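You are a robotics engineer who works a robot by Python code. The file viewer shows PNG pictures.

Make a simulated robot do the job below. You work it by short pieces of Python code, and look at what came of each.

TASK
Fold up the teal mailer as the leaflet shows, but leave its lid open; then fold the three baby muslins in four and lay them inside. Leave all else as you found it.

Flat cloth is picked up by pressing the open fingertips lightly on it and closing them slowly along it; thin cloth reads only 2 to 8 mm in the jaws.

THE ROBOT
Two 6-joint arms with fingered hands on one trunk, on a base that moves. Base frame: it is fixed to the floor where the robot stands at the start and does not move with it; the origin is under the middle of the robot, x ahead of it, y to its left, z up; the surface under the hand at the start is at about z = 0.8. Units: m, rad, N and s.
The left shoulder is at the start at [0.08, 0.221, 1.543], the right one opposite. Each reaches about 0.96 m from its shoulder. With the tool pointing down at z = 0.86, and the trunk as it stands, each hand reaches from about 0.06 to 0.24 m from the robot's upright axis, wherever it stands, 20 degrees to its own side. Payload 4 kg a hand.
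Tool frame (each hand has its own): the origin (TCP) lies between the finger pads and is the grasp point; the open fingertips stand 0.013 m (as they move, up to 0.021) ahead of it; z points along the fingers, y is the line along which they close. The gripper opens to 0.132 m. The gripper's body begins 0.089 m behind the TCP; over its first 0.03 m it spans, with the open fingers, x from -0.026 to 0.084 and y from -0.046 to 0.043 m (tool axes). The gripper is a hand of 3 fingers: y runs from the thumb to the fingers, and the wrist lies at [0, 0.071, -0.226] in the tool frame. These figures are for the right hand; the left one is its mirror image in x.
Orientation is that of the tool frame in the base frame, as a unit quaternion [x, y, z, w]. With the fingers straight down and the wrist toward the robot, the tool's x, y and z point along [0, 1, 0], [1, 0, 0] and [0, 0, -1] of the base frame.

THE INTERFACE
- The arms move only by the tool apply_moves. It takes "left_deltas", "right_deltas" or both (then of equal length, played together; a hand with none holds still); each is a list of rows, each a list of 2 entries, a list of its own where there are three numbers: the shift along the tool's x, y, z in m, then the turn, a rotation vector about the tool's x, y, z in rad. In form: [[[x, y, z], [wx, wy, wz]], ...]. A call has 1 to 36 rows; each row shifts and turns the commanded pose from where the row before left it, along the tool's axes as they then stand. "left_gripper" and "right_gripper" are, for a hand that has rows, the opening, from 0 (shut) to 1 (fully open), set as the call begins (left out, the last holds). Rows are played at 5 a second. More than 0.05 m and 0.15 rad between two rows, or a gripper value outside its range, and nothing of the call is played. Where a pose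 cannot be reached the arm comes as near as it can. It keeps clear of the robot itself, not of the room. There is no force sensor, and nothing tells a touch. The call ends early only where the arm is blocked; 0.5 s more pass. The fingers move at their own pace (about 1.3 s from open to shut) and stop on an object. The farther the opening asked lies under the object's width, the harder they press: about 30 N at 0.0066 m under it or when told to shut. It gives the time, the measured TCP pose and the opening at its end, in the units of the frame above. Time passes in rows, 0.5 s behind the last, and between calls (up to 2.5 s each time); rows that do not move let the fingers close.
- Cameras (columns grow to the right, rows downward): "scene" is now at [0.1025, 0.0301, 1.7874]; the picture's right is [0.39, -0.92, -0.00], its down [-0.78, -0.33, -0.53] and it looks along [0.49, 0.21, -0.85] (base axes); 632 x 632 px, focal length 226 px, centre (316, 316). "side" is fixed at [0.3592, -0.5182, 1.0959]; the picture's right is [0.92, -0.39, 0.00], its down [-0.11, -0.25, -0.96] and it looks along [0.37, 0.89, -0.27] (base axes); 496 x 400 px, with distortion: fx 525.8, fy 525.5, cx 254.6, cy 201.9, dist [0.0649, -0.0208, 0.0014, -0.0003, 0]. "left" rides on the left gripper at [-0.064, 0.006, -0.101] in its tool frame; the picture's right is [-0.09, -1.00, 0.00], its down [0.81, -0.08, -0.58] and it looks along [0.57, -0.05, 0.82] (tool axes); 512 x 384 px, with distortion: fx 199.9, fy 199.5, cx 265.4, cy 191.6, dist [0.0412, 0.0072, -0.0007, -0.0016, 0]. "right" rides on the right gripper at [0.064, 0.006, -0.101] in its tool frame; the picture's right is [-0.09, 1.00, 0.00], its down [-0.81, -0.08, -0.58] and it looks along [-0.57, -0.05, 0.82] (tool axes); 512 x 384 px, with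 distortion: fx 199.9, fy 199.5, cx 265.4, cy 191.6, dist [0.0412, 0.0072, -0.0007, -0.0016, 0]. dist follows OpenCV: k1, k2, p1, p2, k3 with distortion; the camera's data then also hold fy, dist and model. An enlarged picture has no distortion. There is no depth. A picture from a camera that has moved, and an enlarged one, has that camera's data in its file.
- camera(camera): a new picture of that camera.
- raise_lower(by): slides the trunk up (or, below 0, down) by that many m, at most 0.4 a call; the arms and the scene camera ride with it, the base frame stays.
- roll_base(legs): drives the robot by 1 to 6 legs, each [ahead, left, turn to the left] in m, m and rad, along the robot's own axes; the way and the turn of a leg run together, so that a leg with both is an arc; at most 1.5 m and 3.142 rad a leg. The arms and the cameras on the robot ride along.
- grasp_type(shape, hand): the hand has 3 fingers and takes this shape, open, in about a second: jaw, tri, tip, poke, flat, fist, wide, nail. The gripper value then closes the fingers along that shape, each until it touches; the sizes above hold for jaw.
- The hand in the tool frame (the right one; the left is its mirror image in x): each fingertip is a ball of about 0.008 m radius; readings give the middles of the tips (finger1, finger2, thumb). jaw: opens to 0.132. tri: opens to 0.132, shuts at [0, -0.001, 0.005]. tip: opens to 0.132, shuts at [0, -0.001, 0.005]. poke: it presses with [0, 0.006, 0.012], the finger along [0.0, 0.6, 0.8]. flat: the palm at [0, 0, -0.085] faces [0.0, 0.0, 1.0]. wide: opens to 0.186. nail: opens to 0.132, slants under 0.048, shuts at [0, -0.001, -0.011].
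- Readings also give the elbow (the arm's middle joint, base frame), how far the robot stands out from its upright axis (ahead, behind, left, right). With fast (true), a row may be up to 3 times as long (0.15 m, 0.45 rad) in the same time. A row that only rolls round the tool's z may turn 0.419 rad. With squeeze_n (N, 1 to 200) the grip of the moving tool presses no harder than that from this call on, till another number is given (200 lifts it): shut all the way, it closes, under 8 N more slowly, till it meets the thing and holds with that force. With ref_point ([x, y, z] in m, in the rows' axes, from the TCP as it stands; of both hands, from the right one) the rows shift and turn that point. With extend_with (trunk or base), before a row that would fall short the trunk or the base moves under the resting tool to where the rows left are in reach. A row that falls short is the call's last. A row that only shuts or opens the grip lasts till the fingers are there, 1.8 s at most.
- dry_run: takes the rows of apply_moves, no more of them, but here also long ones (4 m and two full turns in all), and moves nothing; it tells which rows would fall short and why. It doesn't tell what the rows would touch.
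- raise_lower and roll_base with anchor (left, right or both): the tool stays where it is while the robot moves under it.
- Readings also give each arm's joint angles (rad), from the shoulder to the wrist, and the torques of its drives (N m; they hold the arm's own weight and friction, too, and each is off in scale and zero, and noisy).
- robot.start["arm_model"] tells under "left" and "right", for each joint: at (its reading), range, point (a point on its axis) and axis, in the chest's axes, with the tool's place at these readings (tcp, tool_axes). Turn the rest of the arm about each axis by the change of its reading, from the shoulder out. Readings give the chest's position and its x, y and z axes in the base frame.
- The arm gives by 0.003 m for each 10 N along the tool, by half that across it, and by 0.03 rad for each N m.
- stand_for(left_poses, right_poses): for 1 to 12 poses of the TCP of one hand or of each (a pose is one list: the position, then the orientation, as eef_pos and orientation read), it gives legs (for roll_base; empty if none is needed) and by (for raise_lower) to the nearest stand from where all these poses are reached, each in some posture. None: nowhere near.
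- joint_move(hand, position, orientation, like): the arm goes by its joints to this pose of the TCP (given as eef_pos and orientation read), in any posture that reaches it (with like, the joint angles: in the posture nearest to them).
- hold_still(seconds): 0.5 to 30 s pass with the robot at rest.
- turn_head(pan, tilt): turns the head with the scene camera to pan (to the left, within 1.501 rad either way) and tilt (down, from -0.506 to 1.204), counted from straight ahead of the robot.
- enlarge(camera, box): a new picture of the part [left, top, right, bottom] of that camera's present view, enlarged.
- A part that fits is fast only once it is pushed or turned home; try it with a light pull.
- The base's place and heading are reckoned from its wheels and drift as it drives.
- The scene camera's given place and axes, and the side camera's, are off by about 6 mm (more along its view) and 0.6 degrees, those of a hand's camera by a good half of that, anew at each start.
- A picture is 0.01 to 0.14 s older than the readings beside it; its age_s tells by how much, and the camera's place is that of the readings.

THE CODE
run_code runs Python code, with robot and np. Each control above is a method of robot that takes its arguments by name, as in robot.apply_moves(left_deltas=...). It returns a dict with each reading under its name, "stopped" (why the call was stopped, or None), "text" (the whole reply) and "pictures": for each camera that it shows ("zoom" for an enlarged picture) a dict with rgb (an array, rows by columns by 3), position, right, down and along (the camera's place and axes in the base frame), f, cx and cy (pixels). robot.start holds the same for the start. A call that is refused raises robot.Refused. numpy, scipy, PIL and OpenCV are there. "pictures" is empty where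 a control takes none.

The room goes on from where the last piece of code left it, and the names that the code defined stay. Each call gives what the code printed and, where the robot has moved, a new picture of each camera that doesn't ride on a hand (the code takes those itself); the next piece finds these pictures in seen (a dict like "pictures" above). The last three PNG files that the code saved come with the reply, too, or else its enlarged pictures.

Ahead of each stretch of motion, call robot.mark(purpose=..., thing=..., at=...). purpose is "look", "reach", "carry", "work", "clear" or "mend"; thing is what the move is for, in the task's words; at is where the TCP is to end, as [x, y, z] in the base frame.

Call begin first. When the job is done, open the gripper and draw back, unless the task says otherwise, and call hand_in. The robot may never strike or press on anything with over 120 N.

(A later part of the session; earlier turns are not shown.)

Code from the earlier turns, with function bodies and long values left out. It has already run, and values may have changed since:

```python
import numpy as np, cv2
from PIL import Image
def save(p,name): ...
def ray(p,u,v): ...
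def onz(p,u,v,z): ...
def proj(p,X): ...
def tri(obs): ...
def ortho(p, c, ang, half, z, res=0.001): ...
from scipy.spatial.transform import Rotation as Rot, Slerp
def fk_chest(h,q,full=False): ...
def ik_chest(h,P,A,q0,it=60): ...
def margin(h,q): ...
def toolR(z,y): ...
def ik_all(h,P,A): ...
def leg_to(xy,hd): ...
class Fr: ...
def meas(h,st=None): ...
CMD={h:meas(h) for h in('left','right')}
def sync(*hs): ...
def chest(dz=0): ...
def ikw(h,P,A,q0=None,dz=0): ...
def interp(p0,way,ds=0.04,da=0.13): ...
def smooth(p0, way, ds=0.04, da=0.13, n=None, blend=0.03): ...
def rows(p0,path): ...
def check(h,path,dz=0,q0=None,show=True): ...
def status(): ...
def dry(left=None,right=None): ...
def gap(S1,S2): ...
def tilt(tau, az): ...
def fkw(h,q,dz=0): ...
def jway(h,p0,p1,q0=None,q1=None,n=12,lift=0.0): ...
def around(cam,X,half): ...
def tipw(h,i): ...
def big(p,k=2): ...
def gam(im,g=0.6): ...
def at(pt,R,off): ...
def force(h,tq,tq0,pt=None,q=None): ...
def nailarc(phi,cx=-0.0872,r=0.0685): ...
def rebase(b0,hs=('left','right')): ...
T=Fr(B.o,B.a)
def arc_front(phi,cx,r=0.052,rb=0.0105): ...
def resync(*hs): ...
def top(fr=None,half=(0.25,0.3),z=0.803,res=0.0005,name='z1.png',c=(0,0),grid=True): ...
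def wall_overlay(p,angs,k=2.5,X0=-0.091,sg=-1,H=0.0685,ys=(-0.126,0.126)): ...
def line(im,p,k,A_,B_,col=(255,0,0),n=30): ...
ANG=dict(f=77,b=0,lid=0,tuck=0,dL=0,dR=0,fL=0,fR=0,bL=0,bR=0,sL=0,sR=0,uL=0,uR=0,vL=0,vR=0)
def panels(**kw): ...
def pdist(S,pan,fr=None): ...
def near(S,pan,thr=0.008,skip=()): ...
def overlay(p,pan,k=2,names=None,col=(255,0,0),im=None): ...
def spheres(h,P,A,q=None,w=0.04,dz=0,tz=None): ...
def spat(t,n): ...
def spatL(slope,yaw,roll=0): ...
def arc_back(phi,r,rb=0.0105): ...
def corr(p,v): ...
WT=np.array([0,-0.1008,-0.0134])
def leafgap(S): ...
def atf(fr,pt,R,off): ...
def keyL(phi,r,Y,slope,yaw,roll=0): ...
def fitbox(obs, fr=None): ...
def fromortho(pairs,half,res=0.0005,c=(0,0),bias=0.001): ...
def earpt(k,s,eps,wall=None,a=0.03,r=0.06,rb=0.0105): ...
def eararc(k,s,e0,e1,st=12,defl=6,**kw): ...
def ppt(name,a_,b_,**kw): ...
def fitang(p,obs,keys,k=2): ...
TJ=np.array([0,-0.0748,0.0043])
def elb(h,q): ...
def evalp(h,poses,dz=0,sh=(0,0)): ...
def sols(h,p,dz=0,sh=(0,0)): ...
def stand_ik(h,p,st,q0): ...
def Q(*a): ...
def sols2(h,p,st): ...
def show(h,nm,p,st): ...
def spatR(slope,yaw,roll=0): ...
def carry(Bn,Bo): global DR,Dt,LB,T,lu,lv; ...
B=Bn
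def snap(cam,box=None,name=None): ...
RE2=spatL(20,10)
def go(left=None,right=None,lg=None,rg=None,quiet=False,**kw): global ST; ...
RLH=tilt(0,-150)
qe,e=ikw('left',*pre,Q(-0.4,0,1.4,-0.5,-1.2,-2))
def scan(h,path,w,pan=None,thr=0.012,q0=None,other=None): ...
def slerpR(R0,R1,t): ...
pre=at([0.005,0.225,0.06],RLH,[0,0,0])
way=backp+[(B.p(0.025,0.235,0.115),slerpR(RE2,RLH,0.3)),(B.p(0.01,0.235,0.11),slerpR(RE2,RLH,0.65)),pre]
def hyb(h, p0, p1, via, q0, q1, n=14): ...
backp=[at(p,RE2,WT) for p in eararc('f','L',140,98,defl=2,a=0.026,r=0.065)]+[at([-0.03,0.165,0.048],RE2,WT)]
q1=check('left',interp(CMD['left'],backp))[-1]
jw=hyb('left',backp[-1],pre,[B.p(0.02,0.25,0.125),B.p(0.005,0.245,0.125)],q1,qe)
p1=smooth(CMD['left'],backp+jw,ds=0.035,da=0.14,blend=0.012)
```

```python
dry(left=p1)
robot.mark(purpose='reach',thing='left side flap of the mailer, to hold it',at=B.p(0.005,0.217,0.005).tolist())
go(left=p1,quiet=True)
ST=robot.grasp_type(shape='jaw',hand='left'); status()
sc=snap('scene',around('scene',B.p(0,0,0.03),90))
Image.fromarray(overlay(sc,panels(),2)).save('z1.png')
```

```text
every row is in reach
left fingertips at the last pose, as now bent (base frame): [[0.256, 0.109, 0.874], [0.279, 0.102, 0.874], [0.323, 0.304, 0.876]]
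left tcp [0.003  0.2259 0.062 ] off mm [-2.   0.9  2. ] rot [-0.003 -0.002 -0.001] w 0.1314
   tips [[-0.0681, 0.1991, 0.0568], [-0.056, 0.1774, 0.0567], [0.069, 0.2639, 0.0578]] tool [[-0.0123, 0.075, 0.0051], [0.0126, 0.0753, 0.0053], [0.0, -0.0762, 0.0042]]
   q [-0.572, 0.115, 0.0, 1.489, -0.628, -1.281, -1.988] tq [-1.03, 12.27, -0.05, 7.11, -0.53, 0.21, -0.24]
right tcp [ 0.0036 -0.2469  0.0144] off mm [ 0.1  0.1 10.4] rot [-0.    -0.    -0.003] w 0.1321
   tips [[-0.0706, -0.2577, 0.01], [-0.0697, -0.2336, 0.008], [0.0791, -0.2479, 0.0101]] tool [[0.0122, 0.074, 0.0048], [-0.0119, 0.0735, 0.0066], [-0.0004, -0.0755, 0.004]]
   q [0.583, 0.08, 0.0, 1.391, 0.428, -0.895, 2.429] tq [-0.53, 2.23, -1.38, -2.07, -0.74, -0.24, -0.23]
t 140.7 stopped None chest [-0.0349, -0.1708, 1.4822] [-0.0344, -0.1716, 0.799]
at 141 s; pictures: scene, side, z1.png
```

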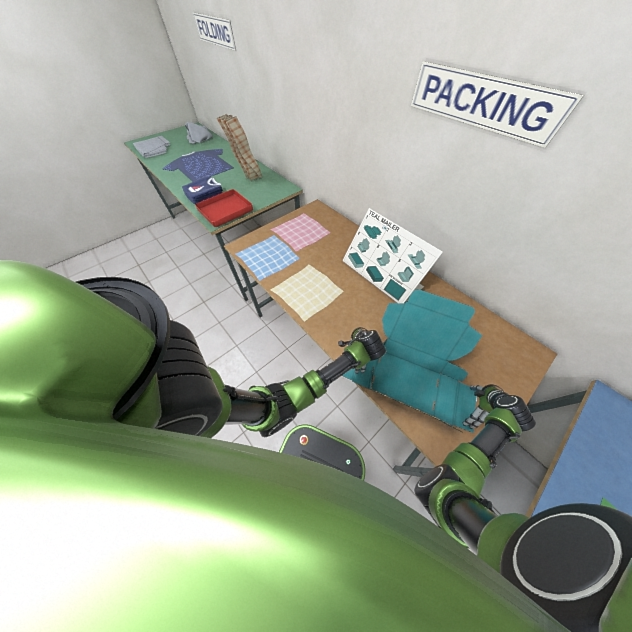

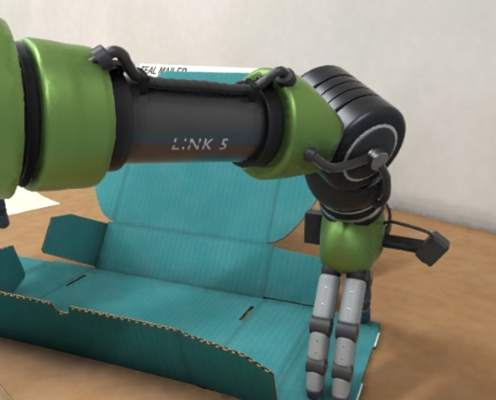

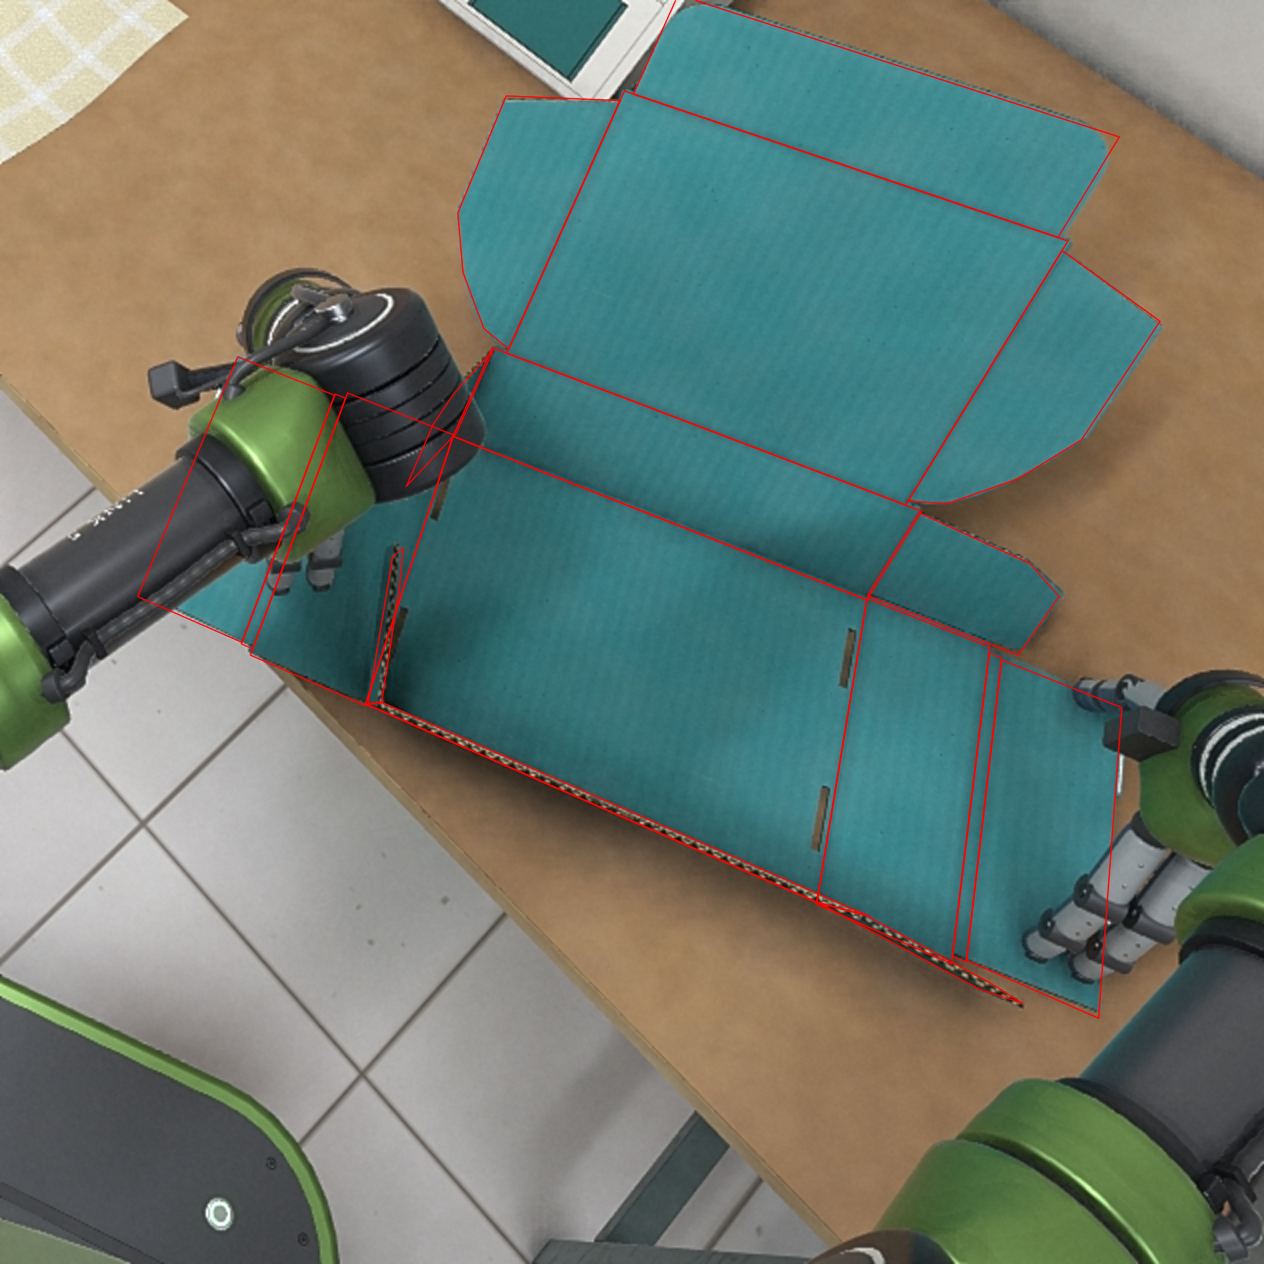

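```python
ANG.update(fL=79,fR=-5)
RV=tilt(0,-125)
pl=smooth(CMD['left'],[at([0.007,0.214,0.03],RLH,[0,0,0]),at([0.007,0.214,0.004],RLH,[0,0,0])],ds=0.014)
scan('left',pl,0.132)
P,A=CMD['right']
up=(np.r_[P[:2],0.83],A)
ANGb=dict(ANG); 
arcB=[earpt('b','R',e,w,a=a,r=0.067) for e,w,a in[(15,66,0.025),(30,68,0.022),(45,68,0.02),(60,68,0.018),(75,68,0.016),(90,68,0.015),(105,67,0.015),(120,66,0.015),(135,65,0.015),(145,65,0.015),(153,65,0.015)]]
print(np.round(arcB,3))
way=[up,at([0.125,-0.245,0.035],tilt(0,-150),TJ),at([0.158,-0.232,0.033],RV,TJ),at([0.16,-0.197,0.03],RV,TJ),at([0.125,-0.194,0.028],RV,TJ)]+[at(p,RV,TJ) for p in arcB]
pr=smooth(CMD['right'],way,ds=0.028,da=0.14,blend=0.008); pr+=[pr[-1]]
qs=scan('right',pr,0.132,thr=0.012)
print([B.inv(P+A@TJ).round(3).tolist() for P,A in pr])
print(near(spheres('right',*pr[-1],qs[-1],0.132),panels(b=65,bR=153),0.03))
```

```text
left rows 6 err 0.0000 margin 0.75 jump 0.05 q end [-0.58  0.18  1.23 -0.67 -1.14 -1.85]
3 [0.007 0.214 0.021] sL:5(#10) uL:7(#20) vL:5(#0) table:8(#0)   
4 [0.007 0.214 0.01 ] sL:-7(#10) uL:-1(#20) vL:-7(#0) table:-4(#0)   
5 [0.007 0.214 0.004] sL:-8(#10) uL:-1(#20) vL:-8(#0) table:-9(#0)   
[[ 0.095 -0.192  0.027]
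 [ 0.077 -0.188  0.031]
 [ 0.061 -0.18   0.035]
 [ 0.049 -0.168  0.038]
 [ 0.04  -0.152  0.04 ]
 [ 0.034 -0.136  0.041]
 [ 0.035 -0.118  0.042]
 [ 0.039 -0.101  0.041]
 [ 0.048 -0.085  0.038]
 [ 0.055 -0.076  0.035]
 [ 0.061 -0.07   0.032]]
right rows 19 err 0.0000 margin 0.47 jump 0.28 q end [ 0.41  0.12  1.41  0.69 -1.39  1.72]
0 [ 0.003 -0.247  0.018] vR:1(#0) table:4(#0)   
9 [ 0.097 -0.257  0.033] bR:5(#2)   
10 [ 0.069 -0.255  0.032] bR:-8(#1)   
11 [ 0.042 -0.251  0.034] bR:10(#0)   
[[0.078, -0.248, 0.013], [0.088, -0.247, 0.027], [0.101, -0.246, 0.03], [0.113, -0.245, 0.032], [0.124, -0.245, 0.035], [0.135, -0.241, 0.034], [0.146, -0.236, 0.034], [0.155, -0.233, 0.033], [0.159, -0.208, 0.031], [0.14, -0.195, 0.029], [0.112, -0.193, 0.028], [0.085, -0.19, 0.029], [0.06, -0.178, 0.035], [0.043, -0.157, 0.039], [0.035, -0.131, 0.041], [0.039, -0.103, 0.041], [0.052, -0.08, 0.036], [0.061, -0.07, 0.032], [0.061, -0.07, 0.032]]
base:20(#0) b:30(#0) bR:0(#0) sR:20(#20) uR:20(#10) vR:20(#10) table:23(#0)
at 141 s; pictures: none, as the robot has not moved
```

```python
dry(right=pr)
robot.mark(purpose='reach',thing='left side flap of the mailer, to hold it',at=pl[-1][0].tolist())
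go(left=pl,quiet=True)
robot.mark(purpose='work',thing='back right ear of the mailer',at=pr[-1][0].tolist())
go(right=pr)
sc=snap('scene',around('scene',B.p(0.03,-0.08,0.03),60)); sd=snap('side')
Image.fromarray(overlay(sc,panels(b=65,bR=153),2)).save('z1.png')
Image.fromarray(overlay(sd,panels(b=65,bR=153),2)).save('z2.png')
```

```text
every row is in reach
right fingertips at the last pose, as now bent (base frame): [[0.578, -0.111, 0.831], [0.554, -0.115, 0.83], [0.541, 0.034, 0.832]]
left tcp [0.0068 0.2139 0.0141] off mm [-0.2 -0.1 10.1] rot [-0.002 -0.001 -0.003] w 0.1318
   tips [[-0.0638, 0.1872, 0.0088], [-0.0517, 0.1667, 0.0091], [0.072, 0.2506, 0.0099]] tool [[-0.0119, 0.0745, 0.0053], [0.0119, 0.0742, 0.005], [0.0006, -0.0748, 0.0042]]
   q [-0.588, 0.162, 0.0, 1.29, -0.663, -1.168, -1.878] tq [-2.1, 6.4, 0.15, 1.57, 0.9, 1.27, 0.5]
right tcp [ 0.0169 -0.1296  0.0358] off mm [-1.5  1.7 -0.4] rot [0.001 0.002 0.002] w 0.1321
   tips [[-0.0159, -0.197, 0.0309], [-0.0356, -0.1838, 0.0301], [0.0605, -0.0678, 0.0313]] tool [[0.0117, 0.074, 0.0049], [-0.012, 0.0744, 0.0057], [0.0004, -0.0757, 0.0045]]
   q [0.41, 0.103, 0.0, 1.428, 0.689, -1.398, 1.721] tq [-1.17, 12.46, -1.33, 6.69, 0.56, 0.23, -0.09]
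t 147.9 stopped None chest [-0.0336, -0.1722, 1.4822] [-0.0344, -0.1715, 0.799]
at 148 s; pictures: scene, side, z1.png, z2.png
```

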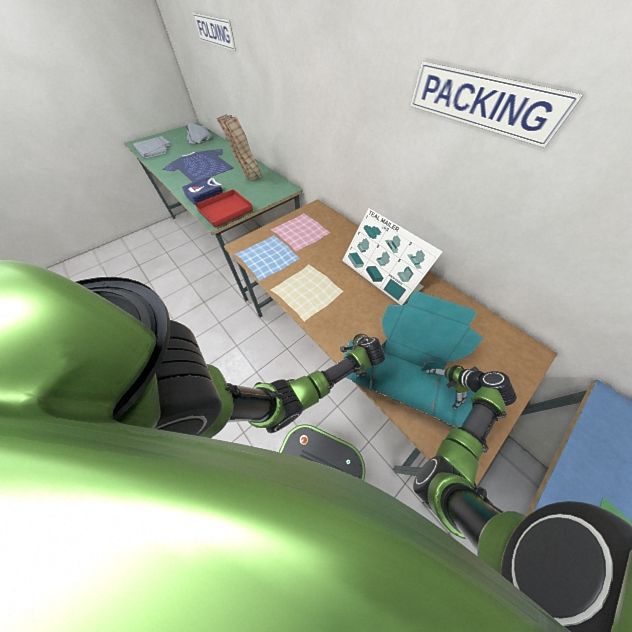

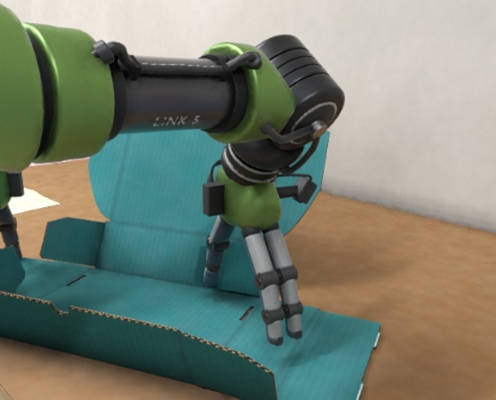

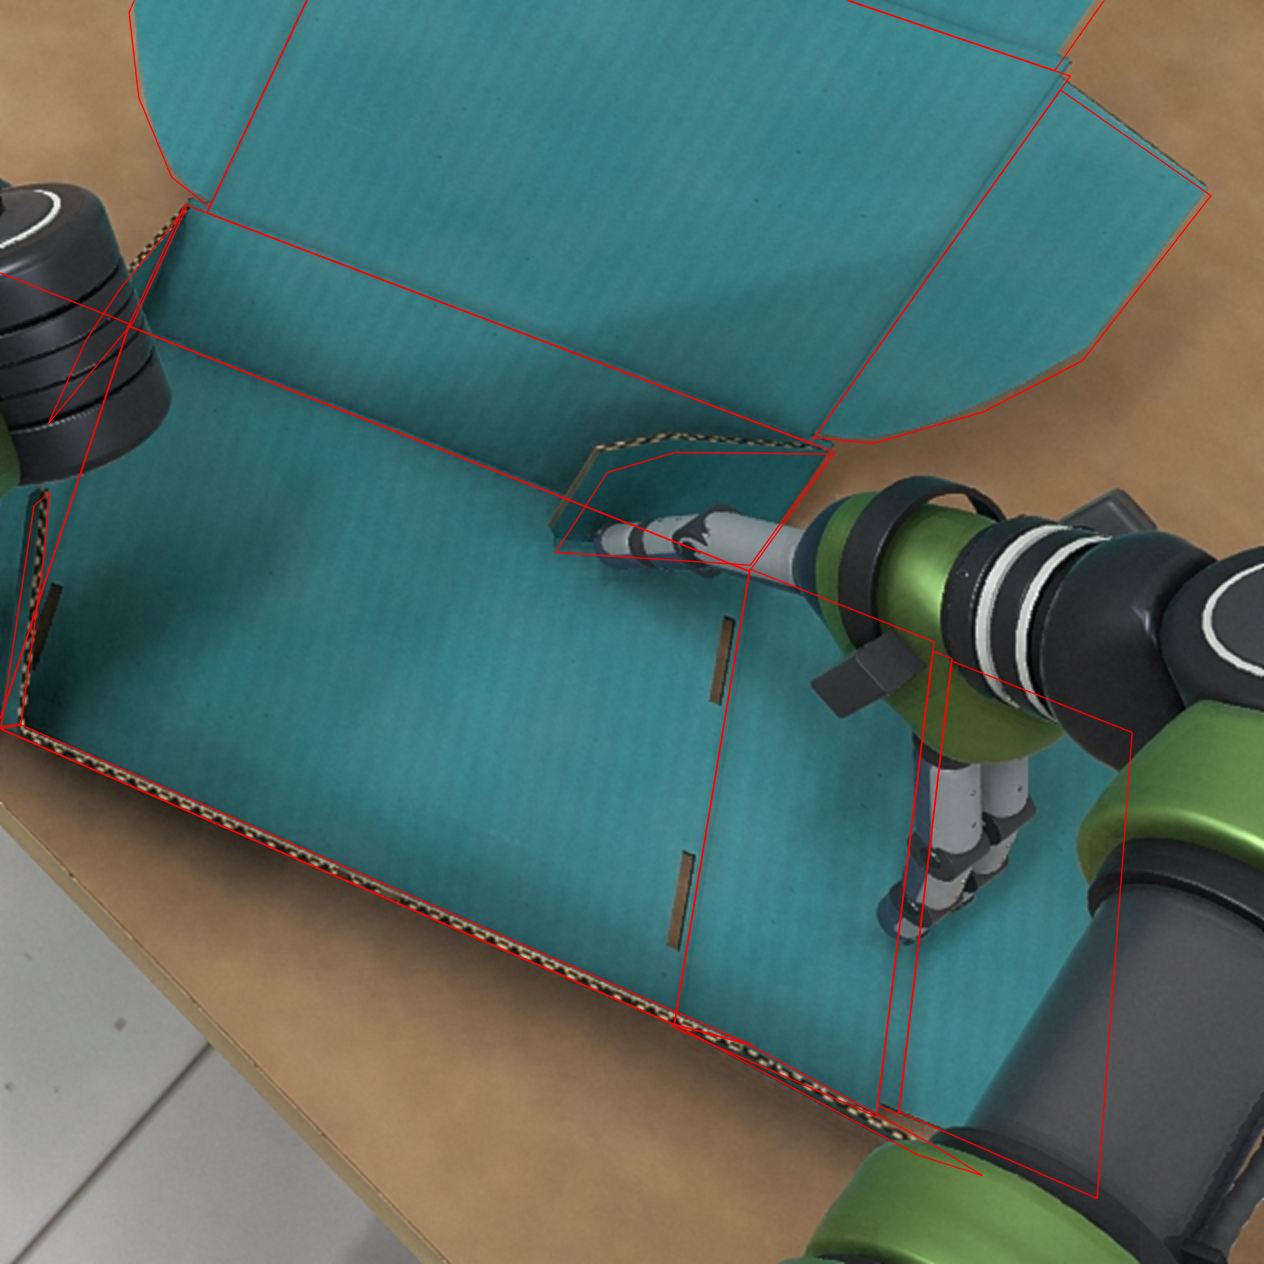

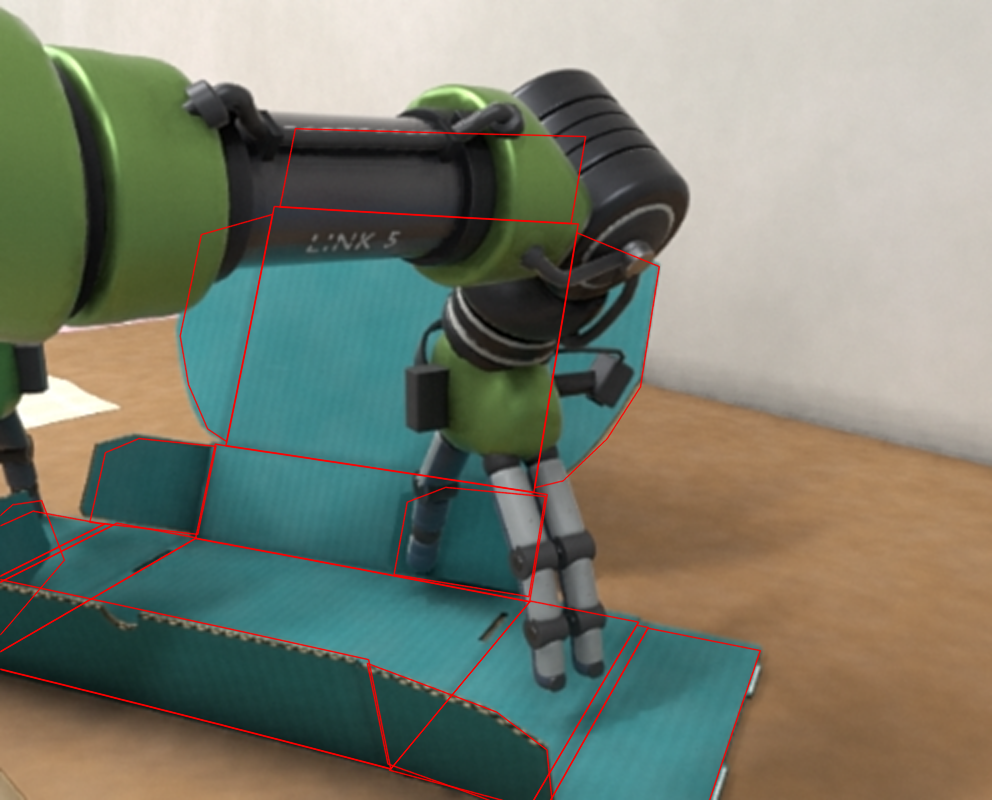

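```python
ANG.update(b=62,bR=84)
rel=[earpt('b','R',e,63,a=0.017,r=0.067) for e in(140,122,105,90)]
arcFR=eararc('f','R',0,153,defl=1,a=0.022,r=0.066)
way=[at(p,RV,TJ) for p in rel+[[0.02,-0.17,0.038],[-0.075,-0.234,0.03],[-0.125,-0.234,0.025],[-0.126,-0.198,0.022]]+arcFR]
pr=smooth(CMD['right'],way,ds=0.03,da=0.14,blend=0.008); pr+=[pr[-1]]
qs=scan('right',pr,0.132,thr=0.010)
print(near(spheres('right',*pr[-1],qs[-1],0.132),panels(f=74,fR=153),0.03))
dry(right=pr)
```

```text
right rows 19 err 0.0000 margin 0.23 jump 0.08 q end [ 0.55 -0.18  1.73  0.69 -1.5   1.63]
1 [-0.002 -0.168  0.05 ] bR:7(#4)   
2 [-0.005 -0.197  0.051] bR:-6(#0)   
10 [-0.165 -0.259  0.026] fR:4(#3)   
11 [-0.137 -0.253  0.028] fR:-1(#0)   
16 [-0.092 -0.143  0.041] fR:2(#12)   
17 [-0.102 -0.132  0.038] fR:8(#13)   
18 [-0.102 -0.132  0.038] fR:8(#13)   
base:21(#0) f:29(#0) fR:0(#0) table:24(#0)
every row is in reach
right fingertips at the last pose, as now bent (base frame): [[0.492, -0.196, 0.832], [0.469, -0.2, 0.832], [0.456, -0.05, 0.833]]
at 148 s; pictures: scene, side
```

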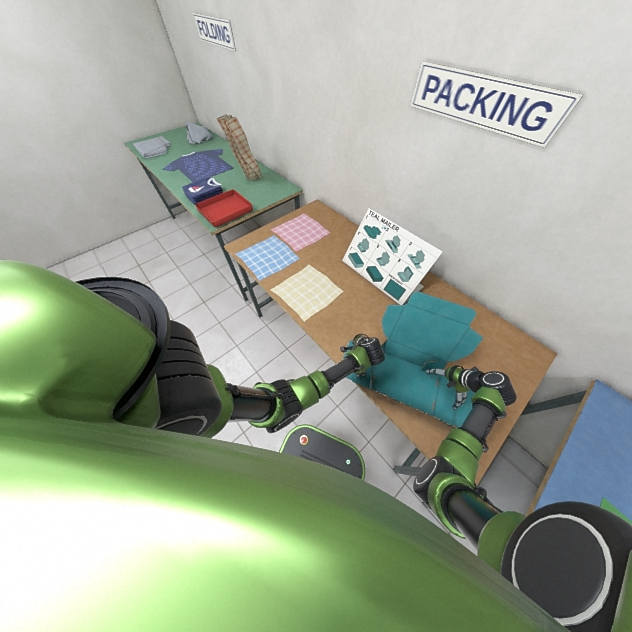

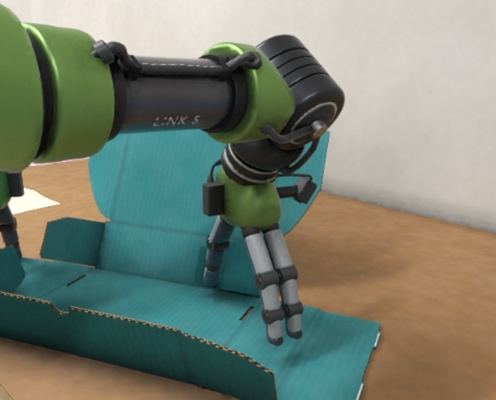

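```python
robot.mark(purpose='work',thing='front right ear of the mailer',at=pr[-1][0].tolist())
go(right=pr)
sc=snap('scene',around('scene',B.p(0.0,-0.06,0.03),60)); sd=snap('side')
Image.fromarray(overlay(sc,panels(f=74,fR=153),2)).save('z1.png')
Image.fromarray(overlay(sd,panels(f=74,fR=153),2)).save('z2.png')
```

```text
left tcp [0.0073 0.2136 0.0146] off mm [ 0.3 -0.4 10.6] rot [-0.004 -0.001 -0.001] w 0.1321
   tips [[-0.0631, 0.1867, 0.0094], [-0.0509, 0.166, 0.0091], [0.0725, 0.2504, 0.0103]] tool [[-0.0119, 0.0745, 0.0053], [0.0122, 0.0743, 0.0057], [0.0006, -0.0748, 0.0042]]
   q [-0.586, 0.164, 0.0, 1.288, -0.661, -1.169, -1.878] tq [-1.78, 5.14, 0.23, 0.97, 1.21, 1.03, 0.23]
right tcp [-0.1036 -0.1311  0.0377] off mm [-1.5  1.1 -0. ] rot [ 0.001  0.002 -0.   ] w 0.1321
   tips [[-0.1365, -0.1984, 0.0328], [-0.1562, -0.1852, 0.032], [-0.0599, -0.0694, 0.0332]] tool [[0.0117, 0.074, 0.0049], [-0.012, 0.0744, 0.0057], [0.0004, -0.0757, 0.0045]]
   q [0.562, -0.187, 0.0, 1.742, 0.698, -1.511, 1.62] tq [-0.38, 6.05, -1.32, 5.93, 0.63, -0.25, -0.12]
t 152.2 stopped None chest [-0.0336, -0.1722, 1.4822] [-0.0344, -0.1715, 0.799]
at 152 s; pictures: scene, side, z1.png, z2.png
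```

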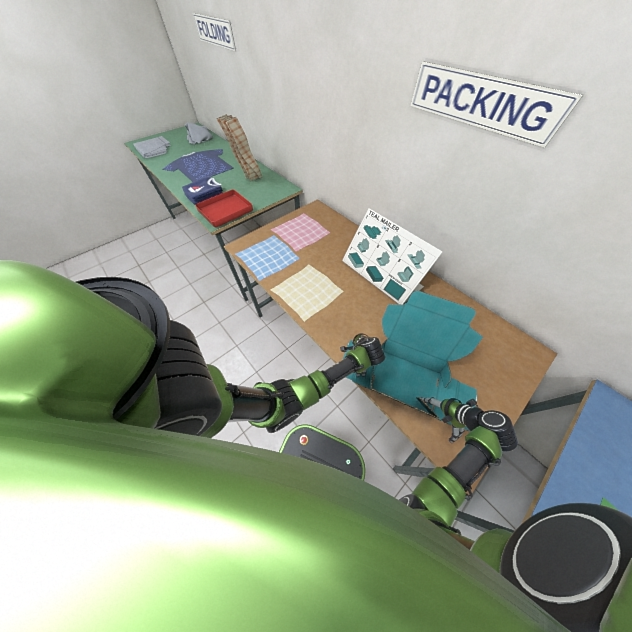

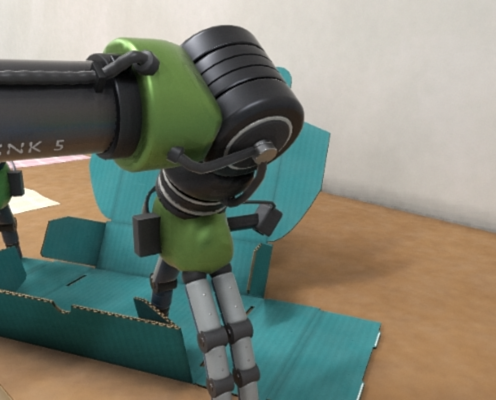

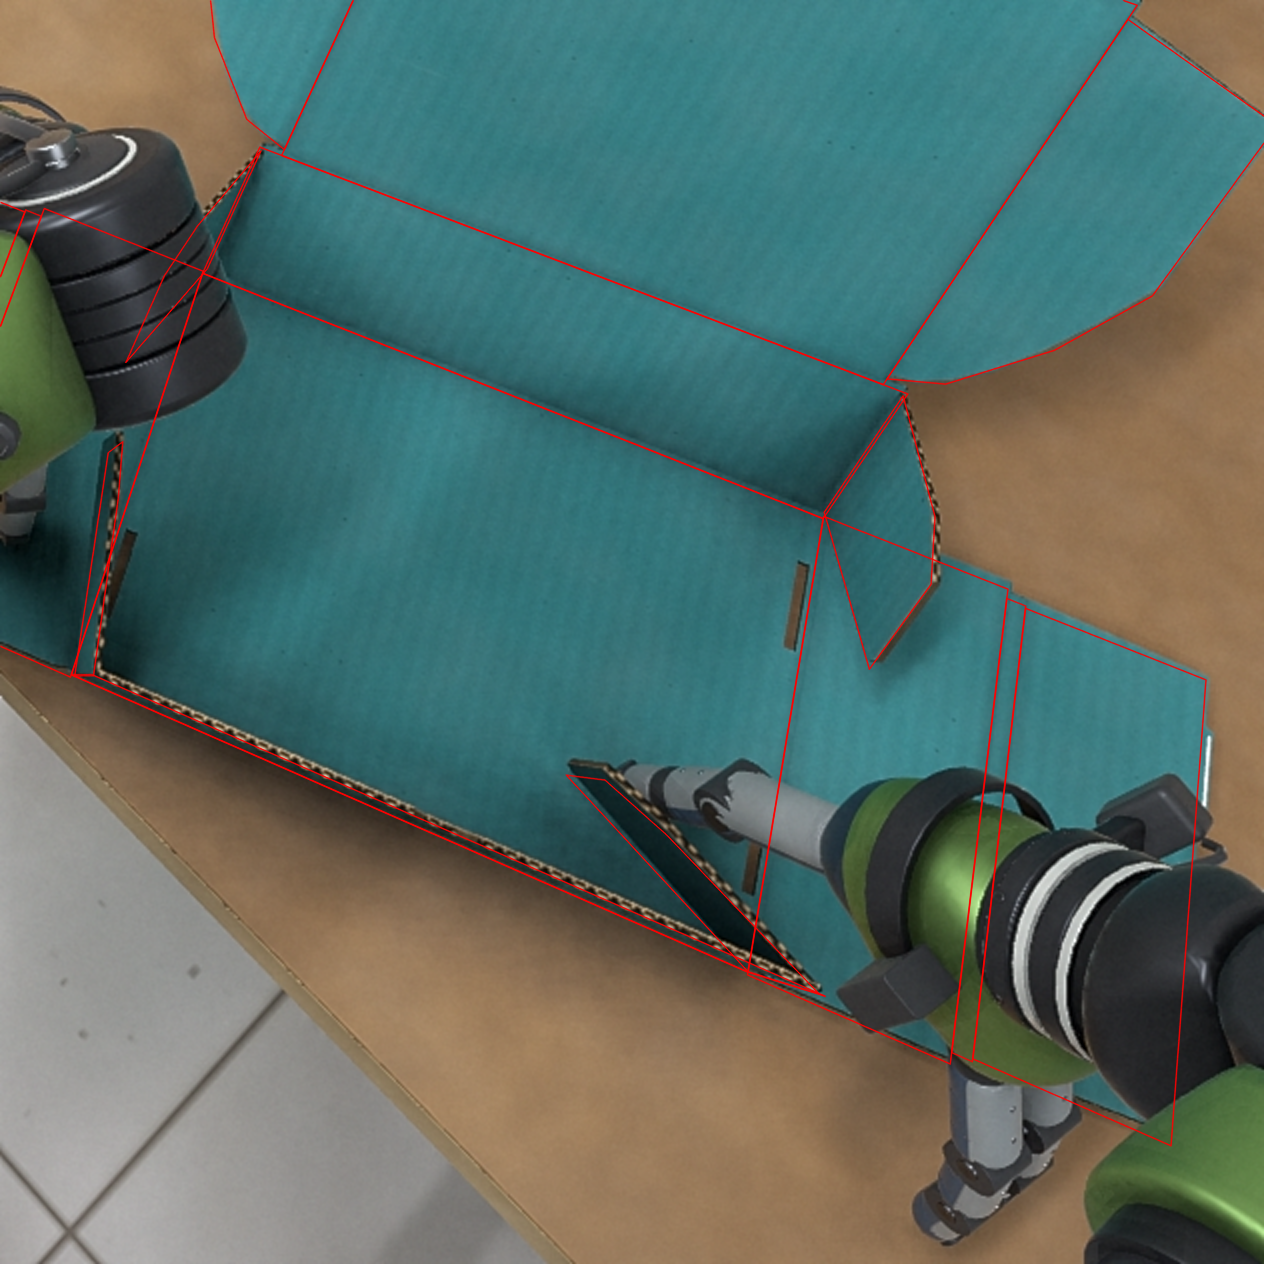

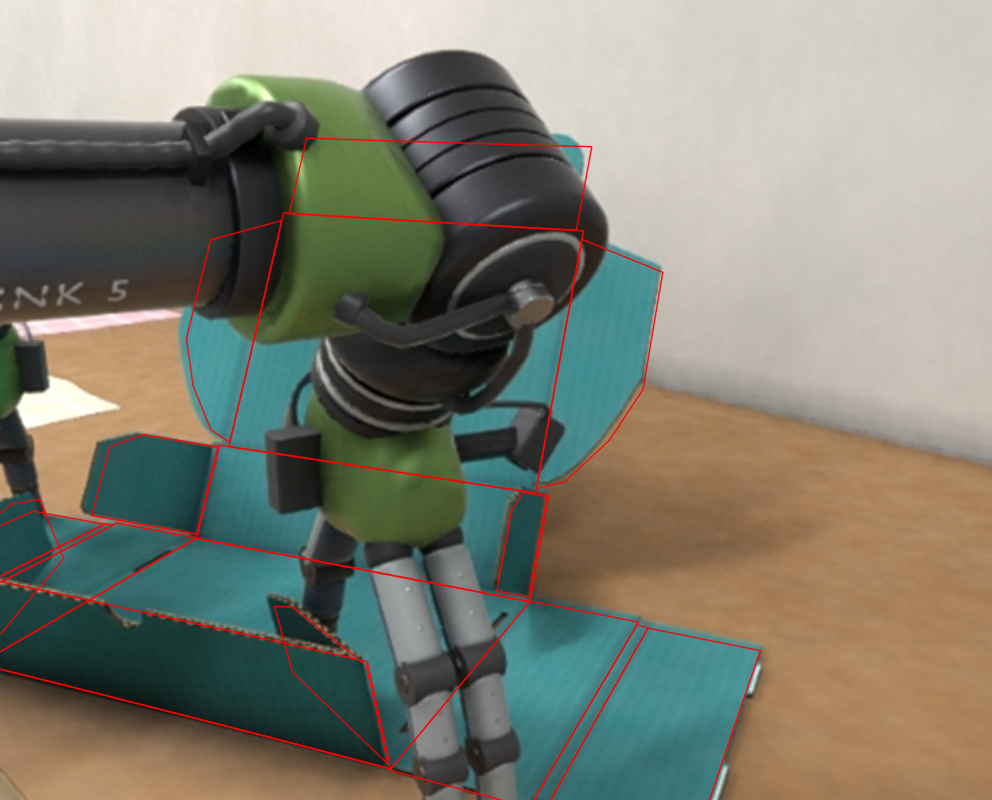

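```python
ANG.update(fR=82,f=76)
RRH=tilt(0,-145)
rel=[earpt('f','R',e,75,a=a,r=0.066) for e,a in((138,0.026),(120,0.034),(103,0.044),(90,0.055))]
way=[at(p,RV,TJ) for p in rel+[[-0.03,-0.145,0.108]]]+[at([-0.03,-0.13,0.118],tilt(0,-135),[0,0,0]),at([0,-0.053,0.105],RRH,[0,0,0]),at([0,-0.053,0.03],RRH,[0,0,0])]
pr=smooth(CMD['right'],way,ds=0.035,da=0.14,blend=0.012); pr+=interp(pr[-1],[at([0,-0.053,0.004],RRH,[0,0,0])],0.013)
SL=spheres('left',*meas('left'),np.array(ST['left_joint angles']),0.132)
qr=scan('right',pr,0.132,thr=0.010,other=SL)
SR=spheres('right',*pr[-1],qr[-1],0.132)
WW=0.045; TW=np.array([0,-(WW/2+0.0085),0.0045]); FW=np.array([0,WW/2+0.0085,0.005])
def kt(x,y,z,tau,sy=1): return at([x,sy*y,z],tilt(tau,-90*sy),TW)
P,A=CMD['left']
wayL=[(np.r_[P[:2],0.835],A),(B.p(-0.03,0.27,0.075),slerpR(RLH,tilt(62,-90),0.45)),kt(-0.095,0.305,0.02,62),kt(-0.09,0.296,-0.015,62)]
pl=smooth(CMD['left'],wayL,ds=0.03,da=0.14,blend=0.012)
ql=scan('left',pl,np.interp(np.arange(len(pl)),[0,2,7],[0.132,0.132,WW]),thr=0.010,other=SR)
```

```text
right rows 14 err 0.0000 margin 0.27 jump 0.13 q end [ 0.2  -0.03  1.49  0.57 -1.    2.16]
1 [-0.082 -0.17   0.059] fR:9(#3)   
2 [-0.083 -0.196  0.078] fR:-10(#0)   
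12 [ 0.    -0.053  0.017] base:1(#0) table:4(#0)   
13 [ 0.    -0.053  0.004] base:-8(#0) table:-9(#0)   
left rows 14 err 0.0000 margin 0.52 jump 0.11 q end [ 0.1  -0.06  1.37  0.39 -1.38 -1.79]
0 [0.007 0.214 0.018] sL:2(#10) uL:4(#20) vL:2(#0) table:5(#0)   
12 [-0.092  0.289  0.028]  table:-12(#5)   
13 [-0.09   0.285  0.014]  table:-26(#5)
at 152 s; pictures: none, as the robot has not moved
```

```python
print(T.inv(B.p(-0.033,0.3,0)),T.inv(B.p(-0.098,0.17,0)),T.inv(B.p(-0.1505,0.0525,0)))
TE=-0.3435
def tablegap(S):
    X=T.inv(S[:,:3]); d=np.hypot(np.maximum(TE-X[:,0],0),np.maximum(X[:,2],0))-S[:,3]; return d.min(),d.argmin()
def near(S,pan,thr=0.008,skip=()):
    r=pdist(S,pan); s=' '.join('%s:%.0f(#%d)'%(k,d*1000,i) for k,(d,i) in r.items() if d<thr and k not in skip)
    d,i=tablegap(S); return s+(' table:%.0f(#%d)'%(d*1000,i) if d<thr else '')
ql=scan('left',pl,np.interp(np.arange(len(pl)),[0,2,7],[0.132,0.132,WW]),thr=0.015,other=SR)
dry(left=pl); dry(right=pr)
robot.mark(purpose='reach',thing='floor of the mailer, to hold it',at=pr[-1][0].tolist())
go(right=pr,quiet=True)
robot.mark(purpose='reach',thing='left side flap of the mailer',at=pl[-1][0].tolist())
go(left=pl[:2],quiet=True)
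go(left=pl[2:],lg=WW/0.132)
sc=snap('scene',around('scene',B.p(-0.02,0.12,0.03),70)); pc=snap('left')
Image.fromarray(overlay(sc,panels(),2)).save('z1.png')
Image.fromarray(overlay(pc,panels(),2)).save('z2.png')
```

```text
[-0.3406  0.2475  0.    ] [-0.3479  0.1023  0.    ] [-0.3489 -0.0264  0.    ]
left rows 14 err 0.0000 margin 0.52 jump 0.11 q end [ 0.1  -0.06  1.37  0.39 -1.38 -1.79]
0 [0.007 0.214 0.018] sL:2(#10) uL:4(#20) vL:2(#0) table:5(#0)   
every row is in reach
left fingertips at the last pose, as now bent (base frame): [[0.203, 0.145, 0.879], [0.221, 0.161, 0.878], [0.162, 0.204, 0.748]]
every row is in reach
right fingertips at the last pose, as now bent (base frame): [[0.484, -0.072, 0.798], [0.46, -0.067, 0.799], [0.5, 0.078, 0.8]]
left tcp [-0.0925  0.2867  0.0155] off mm [-2.5  1.3  1. ] rot [ 0.001  0.001 -0.001] w 0.045
   tips [[-0.1042, 0.268, 0.0398], [-0.0807, 0.2677, 0.0404], [-0.0926, 0.2976, -0.0136]] tool [[-0.0117, 0.0302, 0.0051], [0.0118, 0.0309, 0.005], [-0.0001, -0.0308, 0.004]]
   q [0.101, -0.073, 0.0, 1.393, 0.387, -1.386, -1.782] tq [-0.88, 8.57, 0.61, 5.89, 0.41, -0.02, -0.17]
right tcp [-0.0004 -0.0513  0.0141] off mm [-0.4  1.7 10.1] rot [-0.004 -0.001 -0.004] w 0.1318
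   tips [[-0.0543, -0.1042, 0.0092], [-0.0689, -0.084, 0.0095], [0.0615, -0.0074, 0.0098]] tool [[0.0127, 0.0745, 0.0051], [-0.0122, 0.0749, 0.0047], [-0.0007, -0.0758, 0.0042]]
   q [0.195, -0.051, 0.0, 1.536, 0.552, -1.023, 2.185] tq [-1.04, 2.67, -1.35, -1.26, -0.42, 0.53, -0.29]
t 160.6 stopped None chest [-0.0356, -0.1717, 1.4822] [-0.0344, -0.1716, 0.799]
at 161 s; pictures: scene, side, z1.png, z2.png
```

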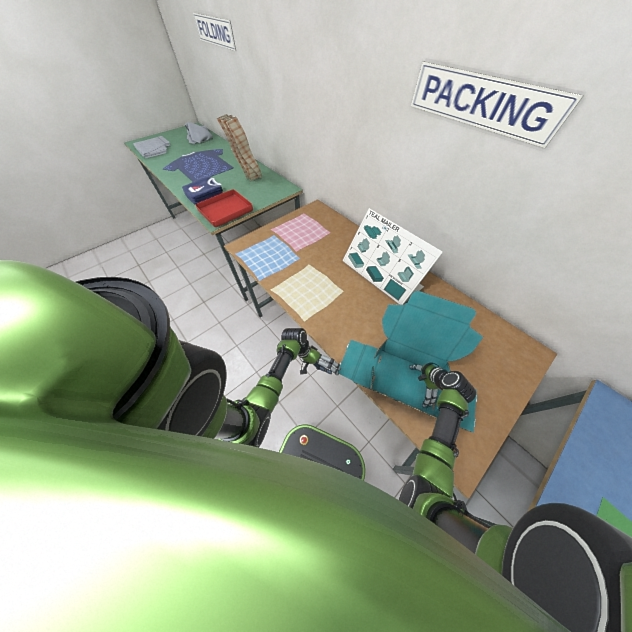

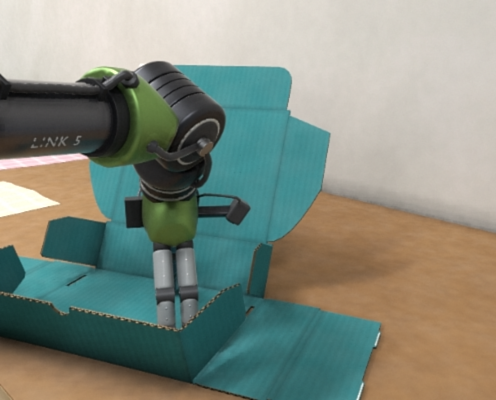

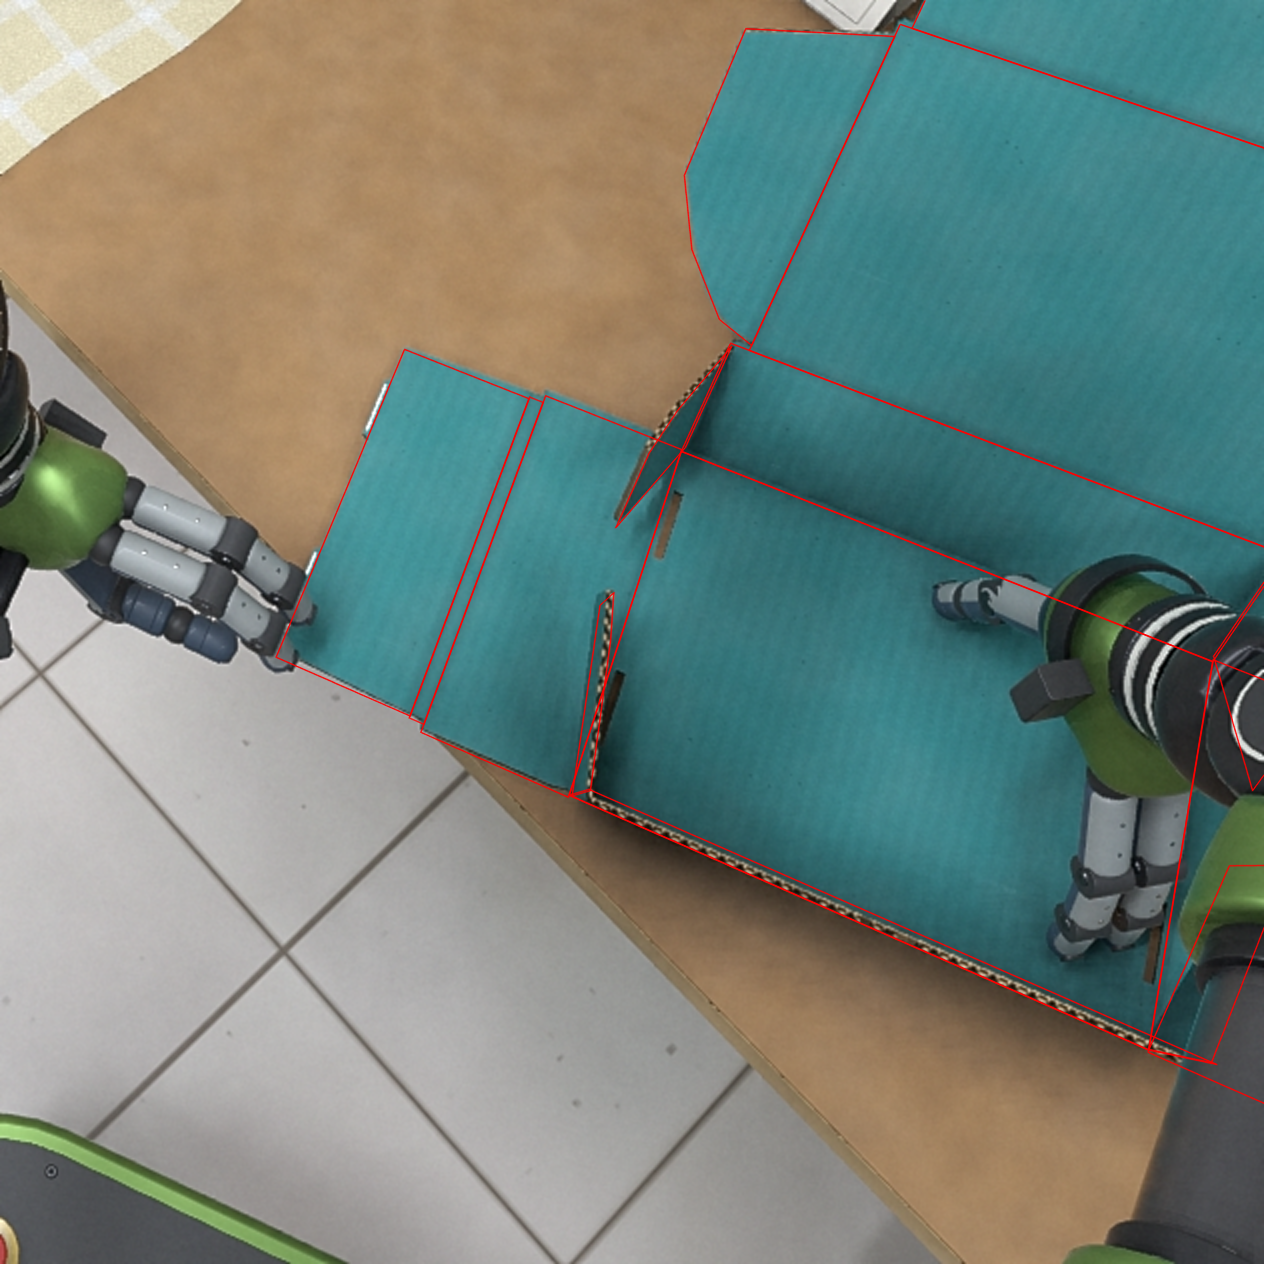

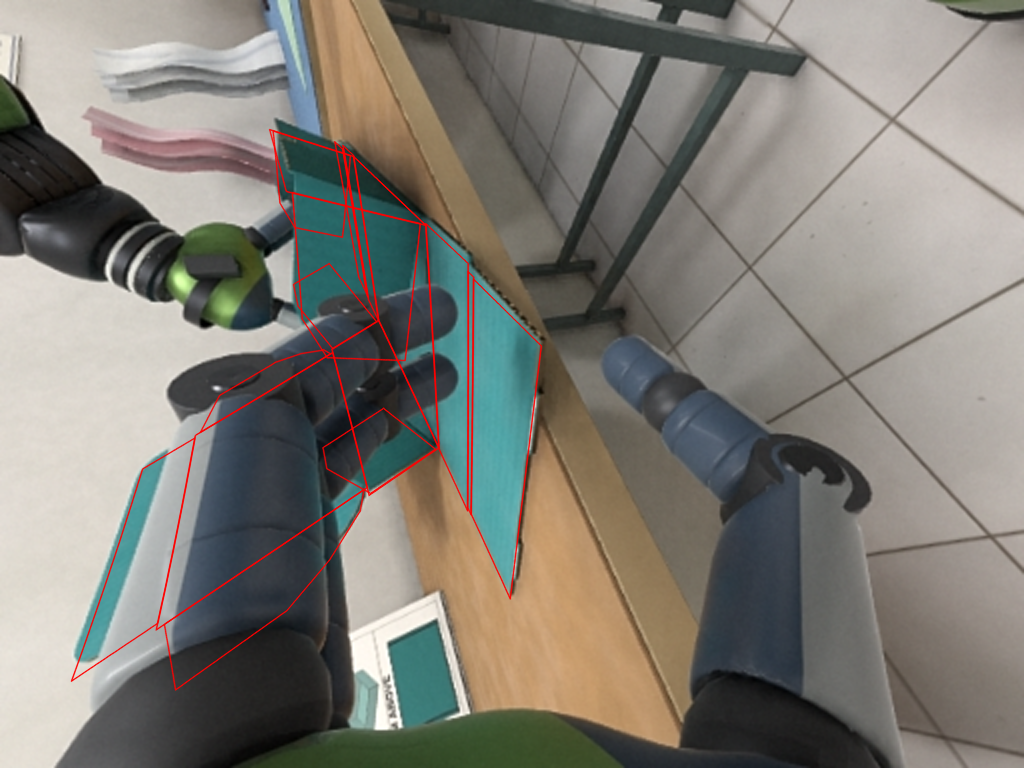

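```python
TE=-0.346
way=[kt(-0.076,0.256,-0.015,62),kt(-0.075,0.254,0.016,62),kt(-0.056,0.243,0.047,62),kt(-0.03,0.214,0.077,66),kt(-0.008,0.182,0.099,73),kt(0,0.150,0.107,78)]
pl=smooth(CMD['left'],way,ds=0.018,da=0.12,blend=0.006)
SR=spheres('right',*meas('right'),np.array(ST['right_joint angles']),0.132)
ql=scan('left',pl,WW,pan={k:v for k,v in panels().items() if k not in('sL','uL','vL')},thr=0.012,other=SR)
dry(left=pl)
robot.mark(purpose='work',thing='left side wall of the mailer',at=pl[-1][0].tolist())
go(left=pl)
sc=snap('scene',around('scene',B.p(0,0.1,0.05),60)); pc=snap('left'); sd=snap('side')
pan=panels(sL=64,uL=25,vL=25)
Image.fromarray(overlay(sc,pan,2)).save('z1.png')
Image.fromarray(overlay(pc,pan,2,names=['sL','uL','vL','fL','bL','base'])).save('z2.png')
Image.fromarray(overlay(sd,pan,2)).save('z3.png')
```

```text
left rows 14 err 0.0000 margin 0.49 jump 0.07 q end [-0.16  0.14  1.35  0.66 -1.43 -1.51]
2 [-0.076  0.245  0.019]  table:8(#0)   
3 [-0.075  0.244  0.036]  table:8(#0)   
every row is in reach
left fingertips at the last pose, as now bent (base frame): [[0.344, 0.13, 0.968], [0.362, 0.147, 0.969], [0.343, 0.148, 0.908]]
left tcp [-0.0014  0.1503  0.1396] off mm [-1.4  2.3  1.3] rot [-0.003 -0.    -0.001] w 0.0456
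   tips [[-0.0131, 0.1391, 0.1681], [0.0104, 0.139, 0.1688], [-0.0015, 0.1538, 0.1082]] tool [[-0.0117, 0.0302, 0.0051], [0.0118, 0.0309, 0.005], [-0.0001, -0.0315, 0.003]]
   q [-0.155, 0.127, 0.0, 1.379, 0.667, -1.442, -1.51] tq [-0.9, 12.04, 0.19, 6.8, 1.12, 0.13, -0.19]
right tcp [-0.     -0.0512  0.0137] off mm [-0.   1.8  9.7] rot [-0.005  0.003 -0.004] w 0.1299
   tips [[-0.054, -0.1041, 0.0091], [-0.0685, -0.0839, 0.0094], [0.0617, -0.0083, 0.0099]] tool [[0.0127, 0.0745, 0.0051], [-0.0122, 0.0749, 0.0047], [0.0, -0.0752, 0.0034]]
   q [0.194, -0.049, 0.0, 1.536, 0.548, -1.023, 2.189] tq [-0.81, 2.1, -1.42, -0.61, -0.36, 0.77, -0.46]
t 164.0 stopped None chest [-0.0351, -0.1712, 1.4822] [-0.0344, -0.1715, 0.799]
at 164 s; pictures: scene, side, z1.png, z2.png, z3.png
```

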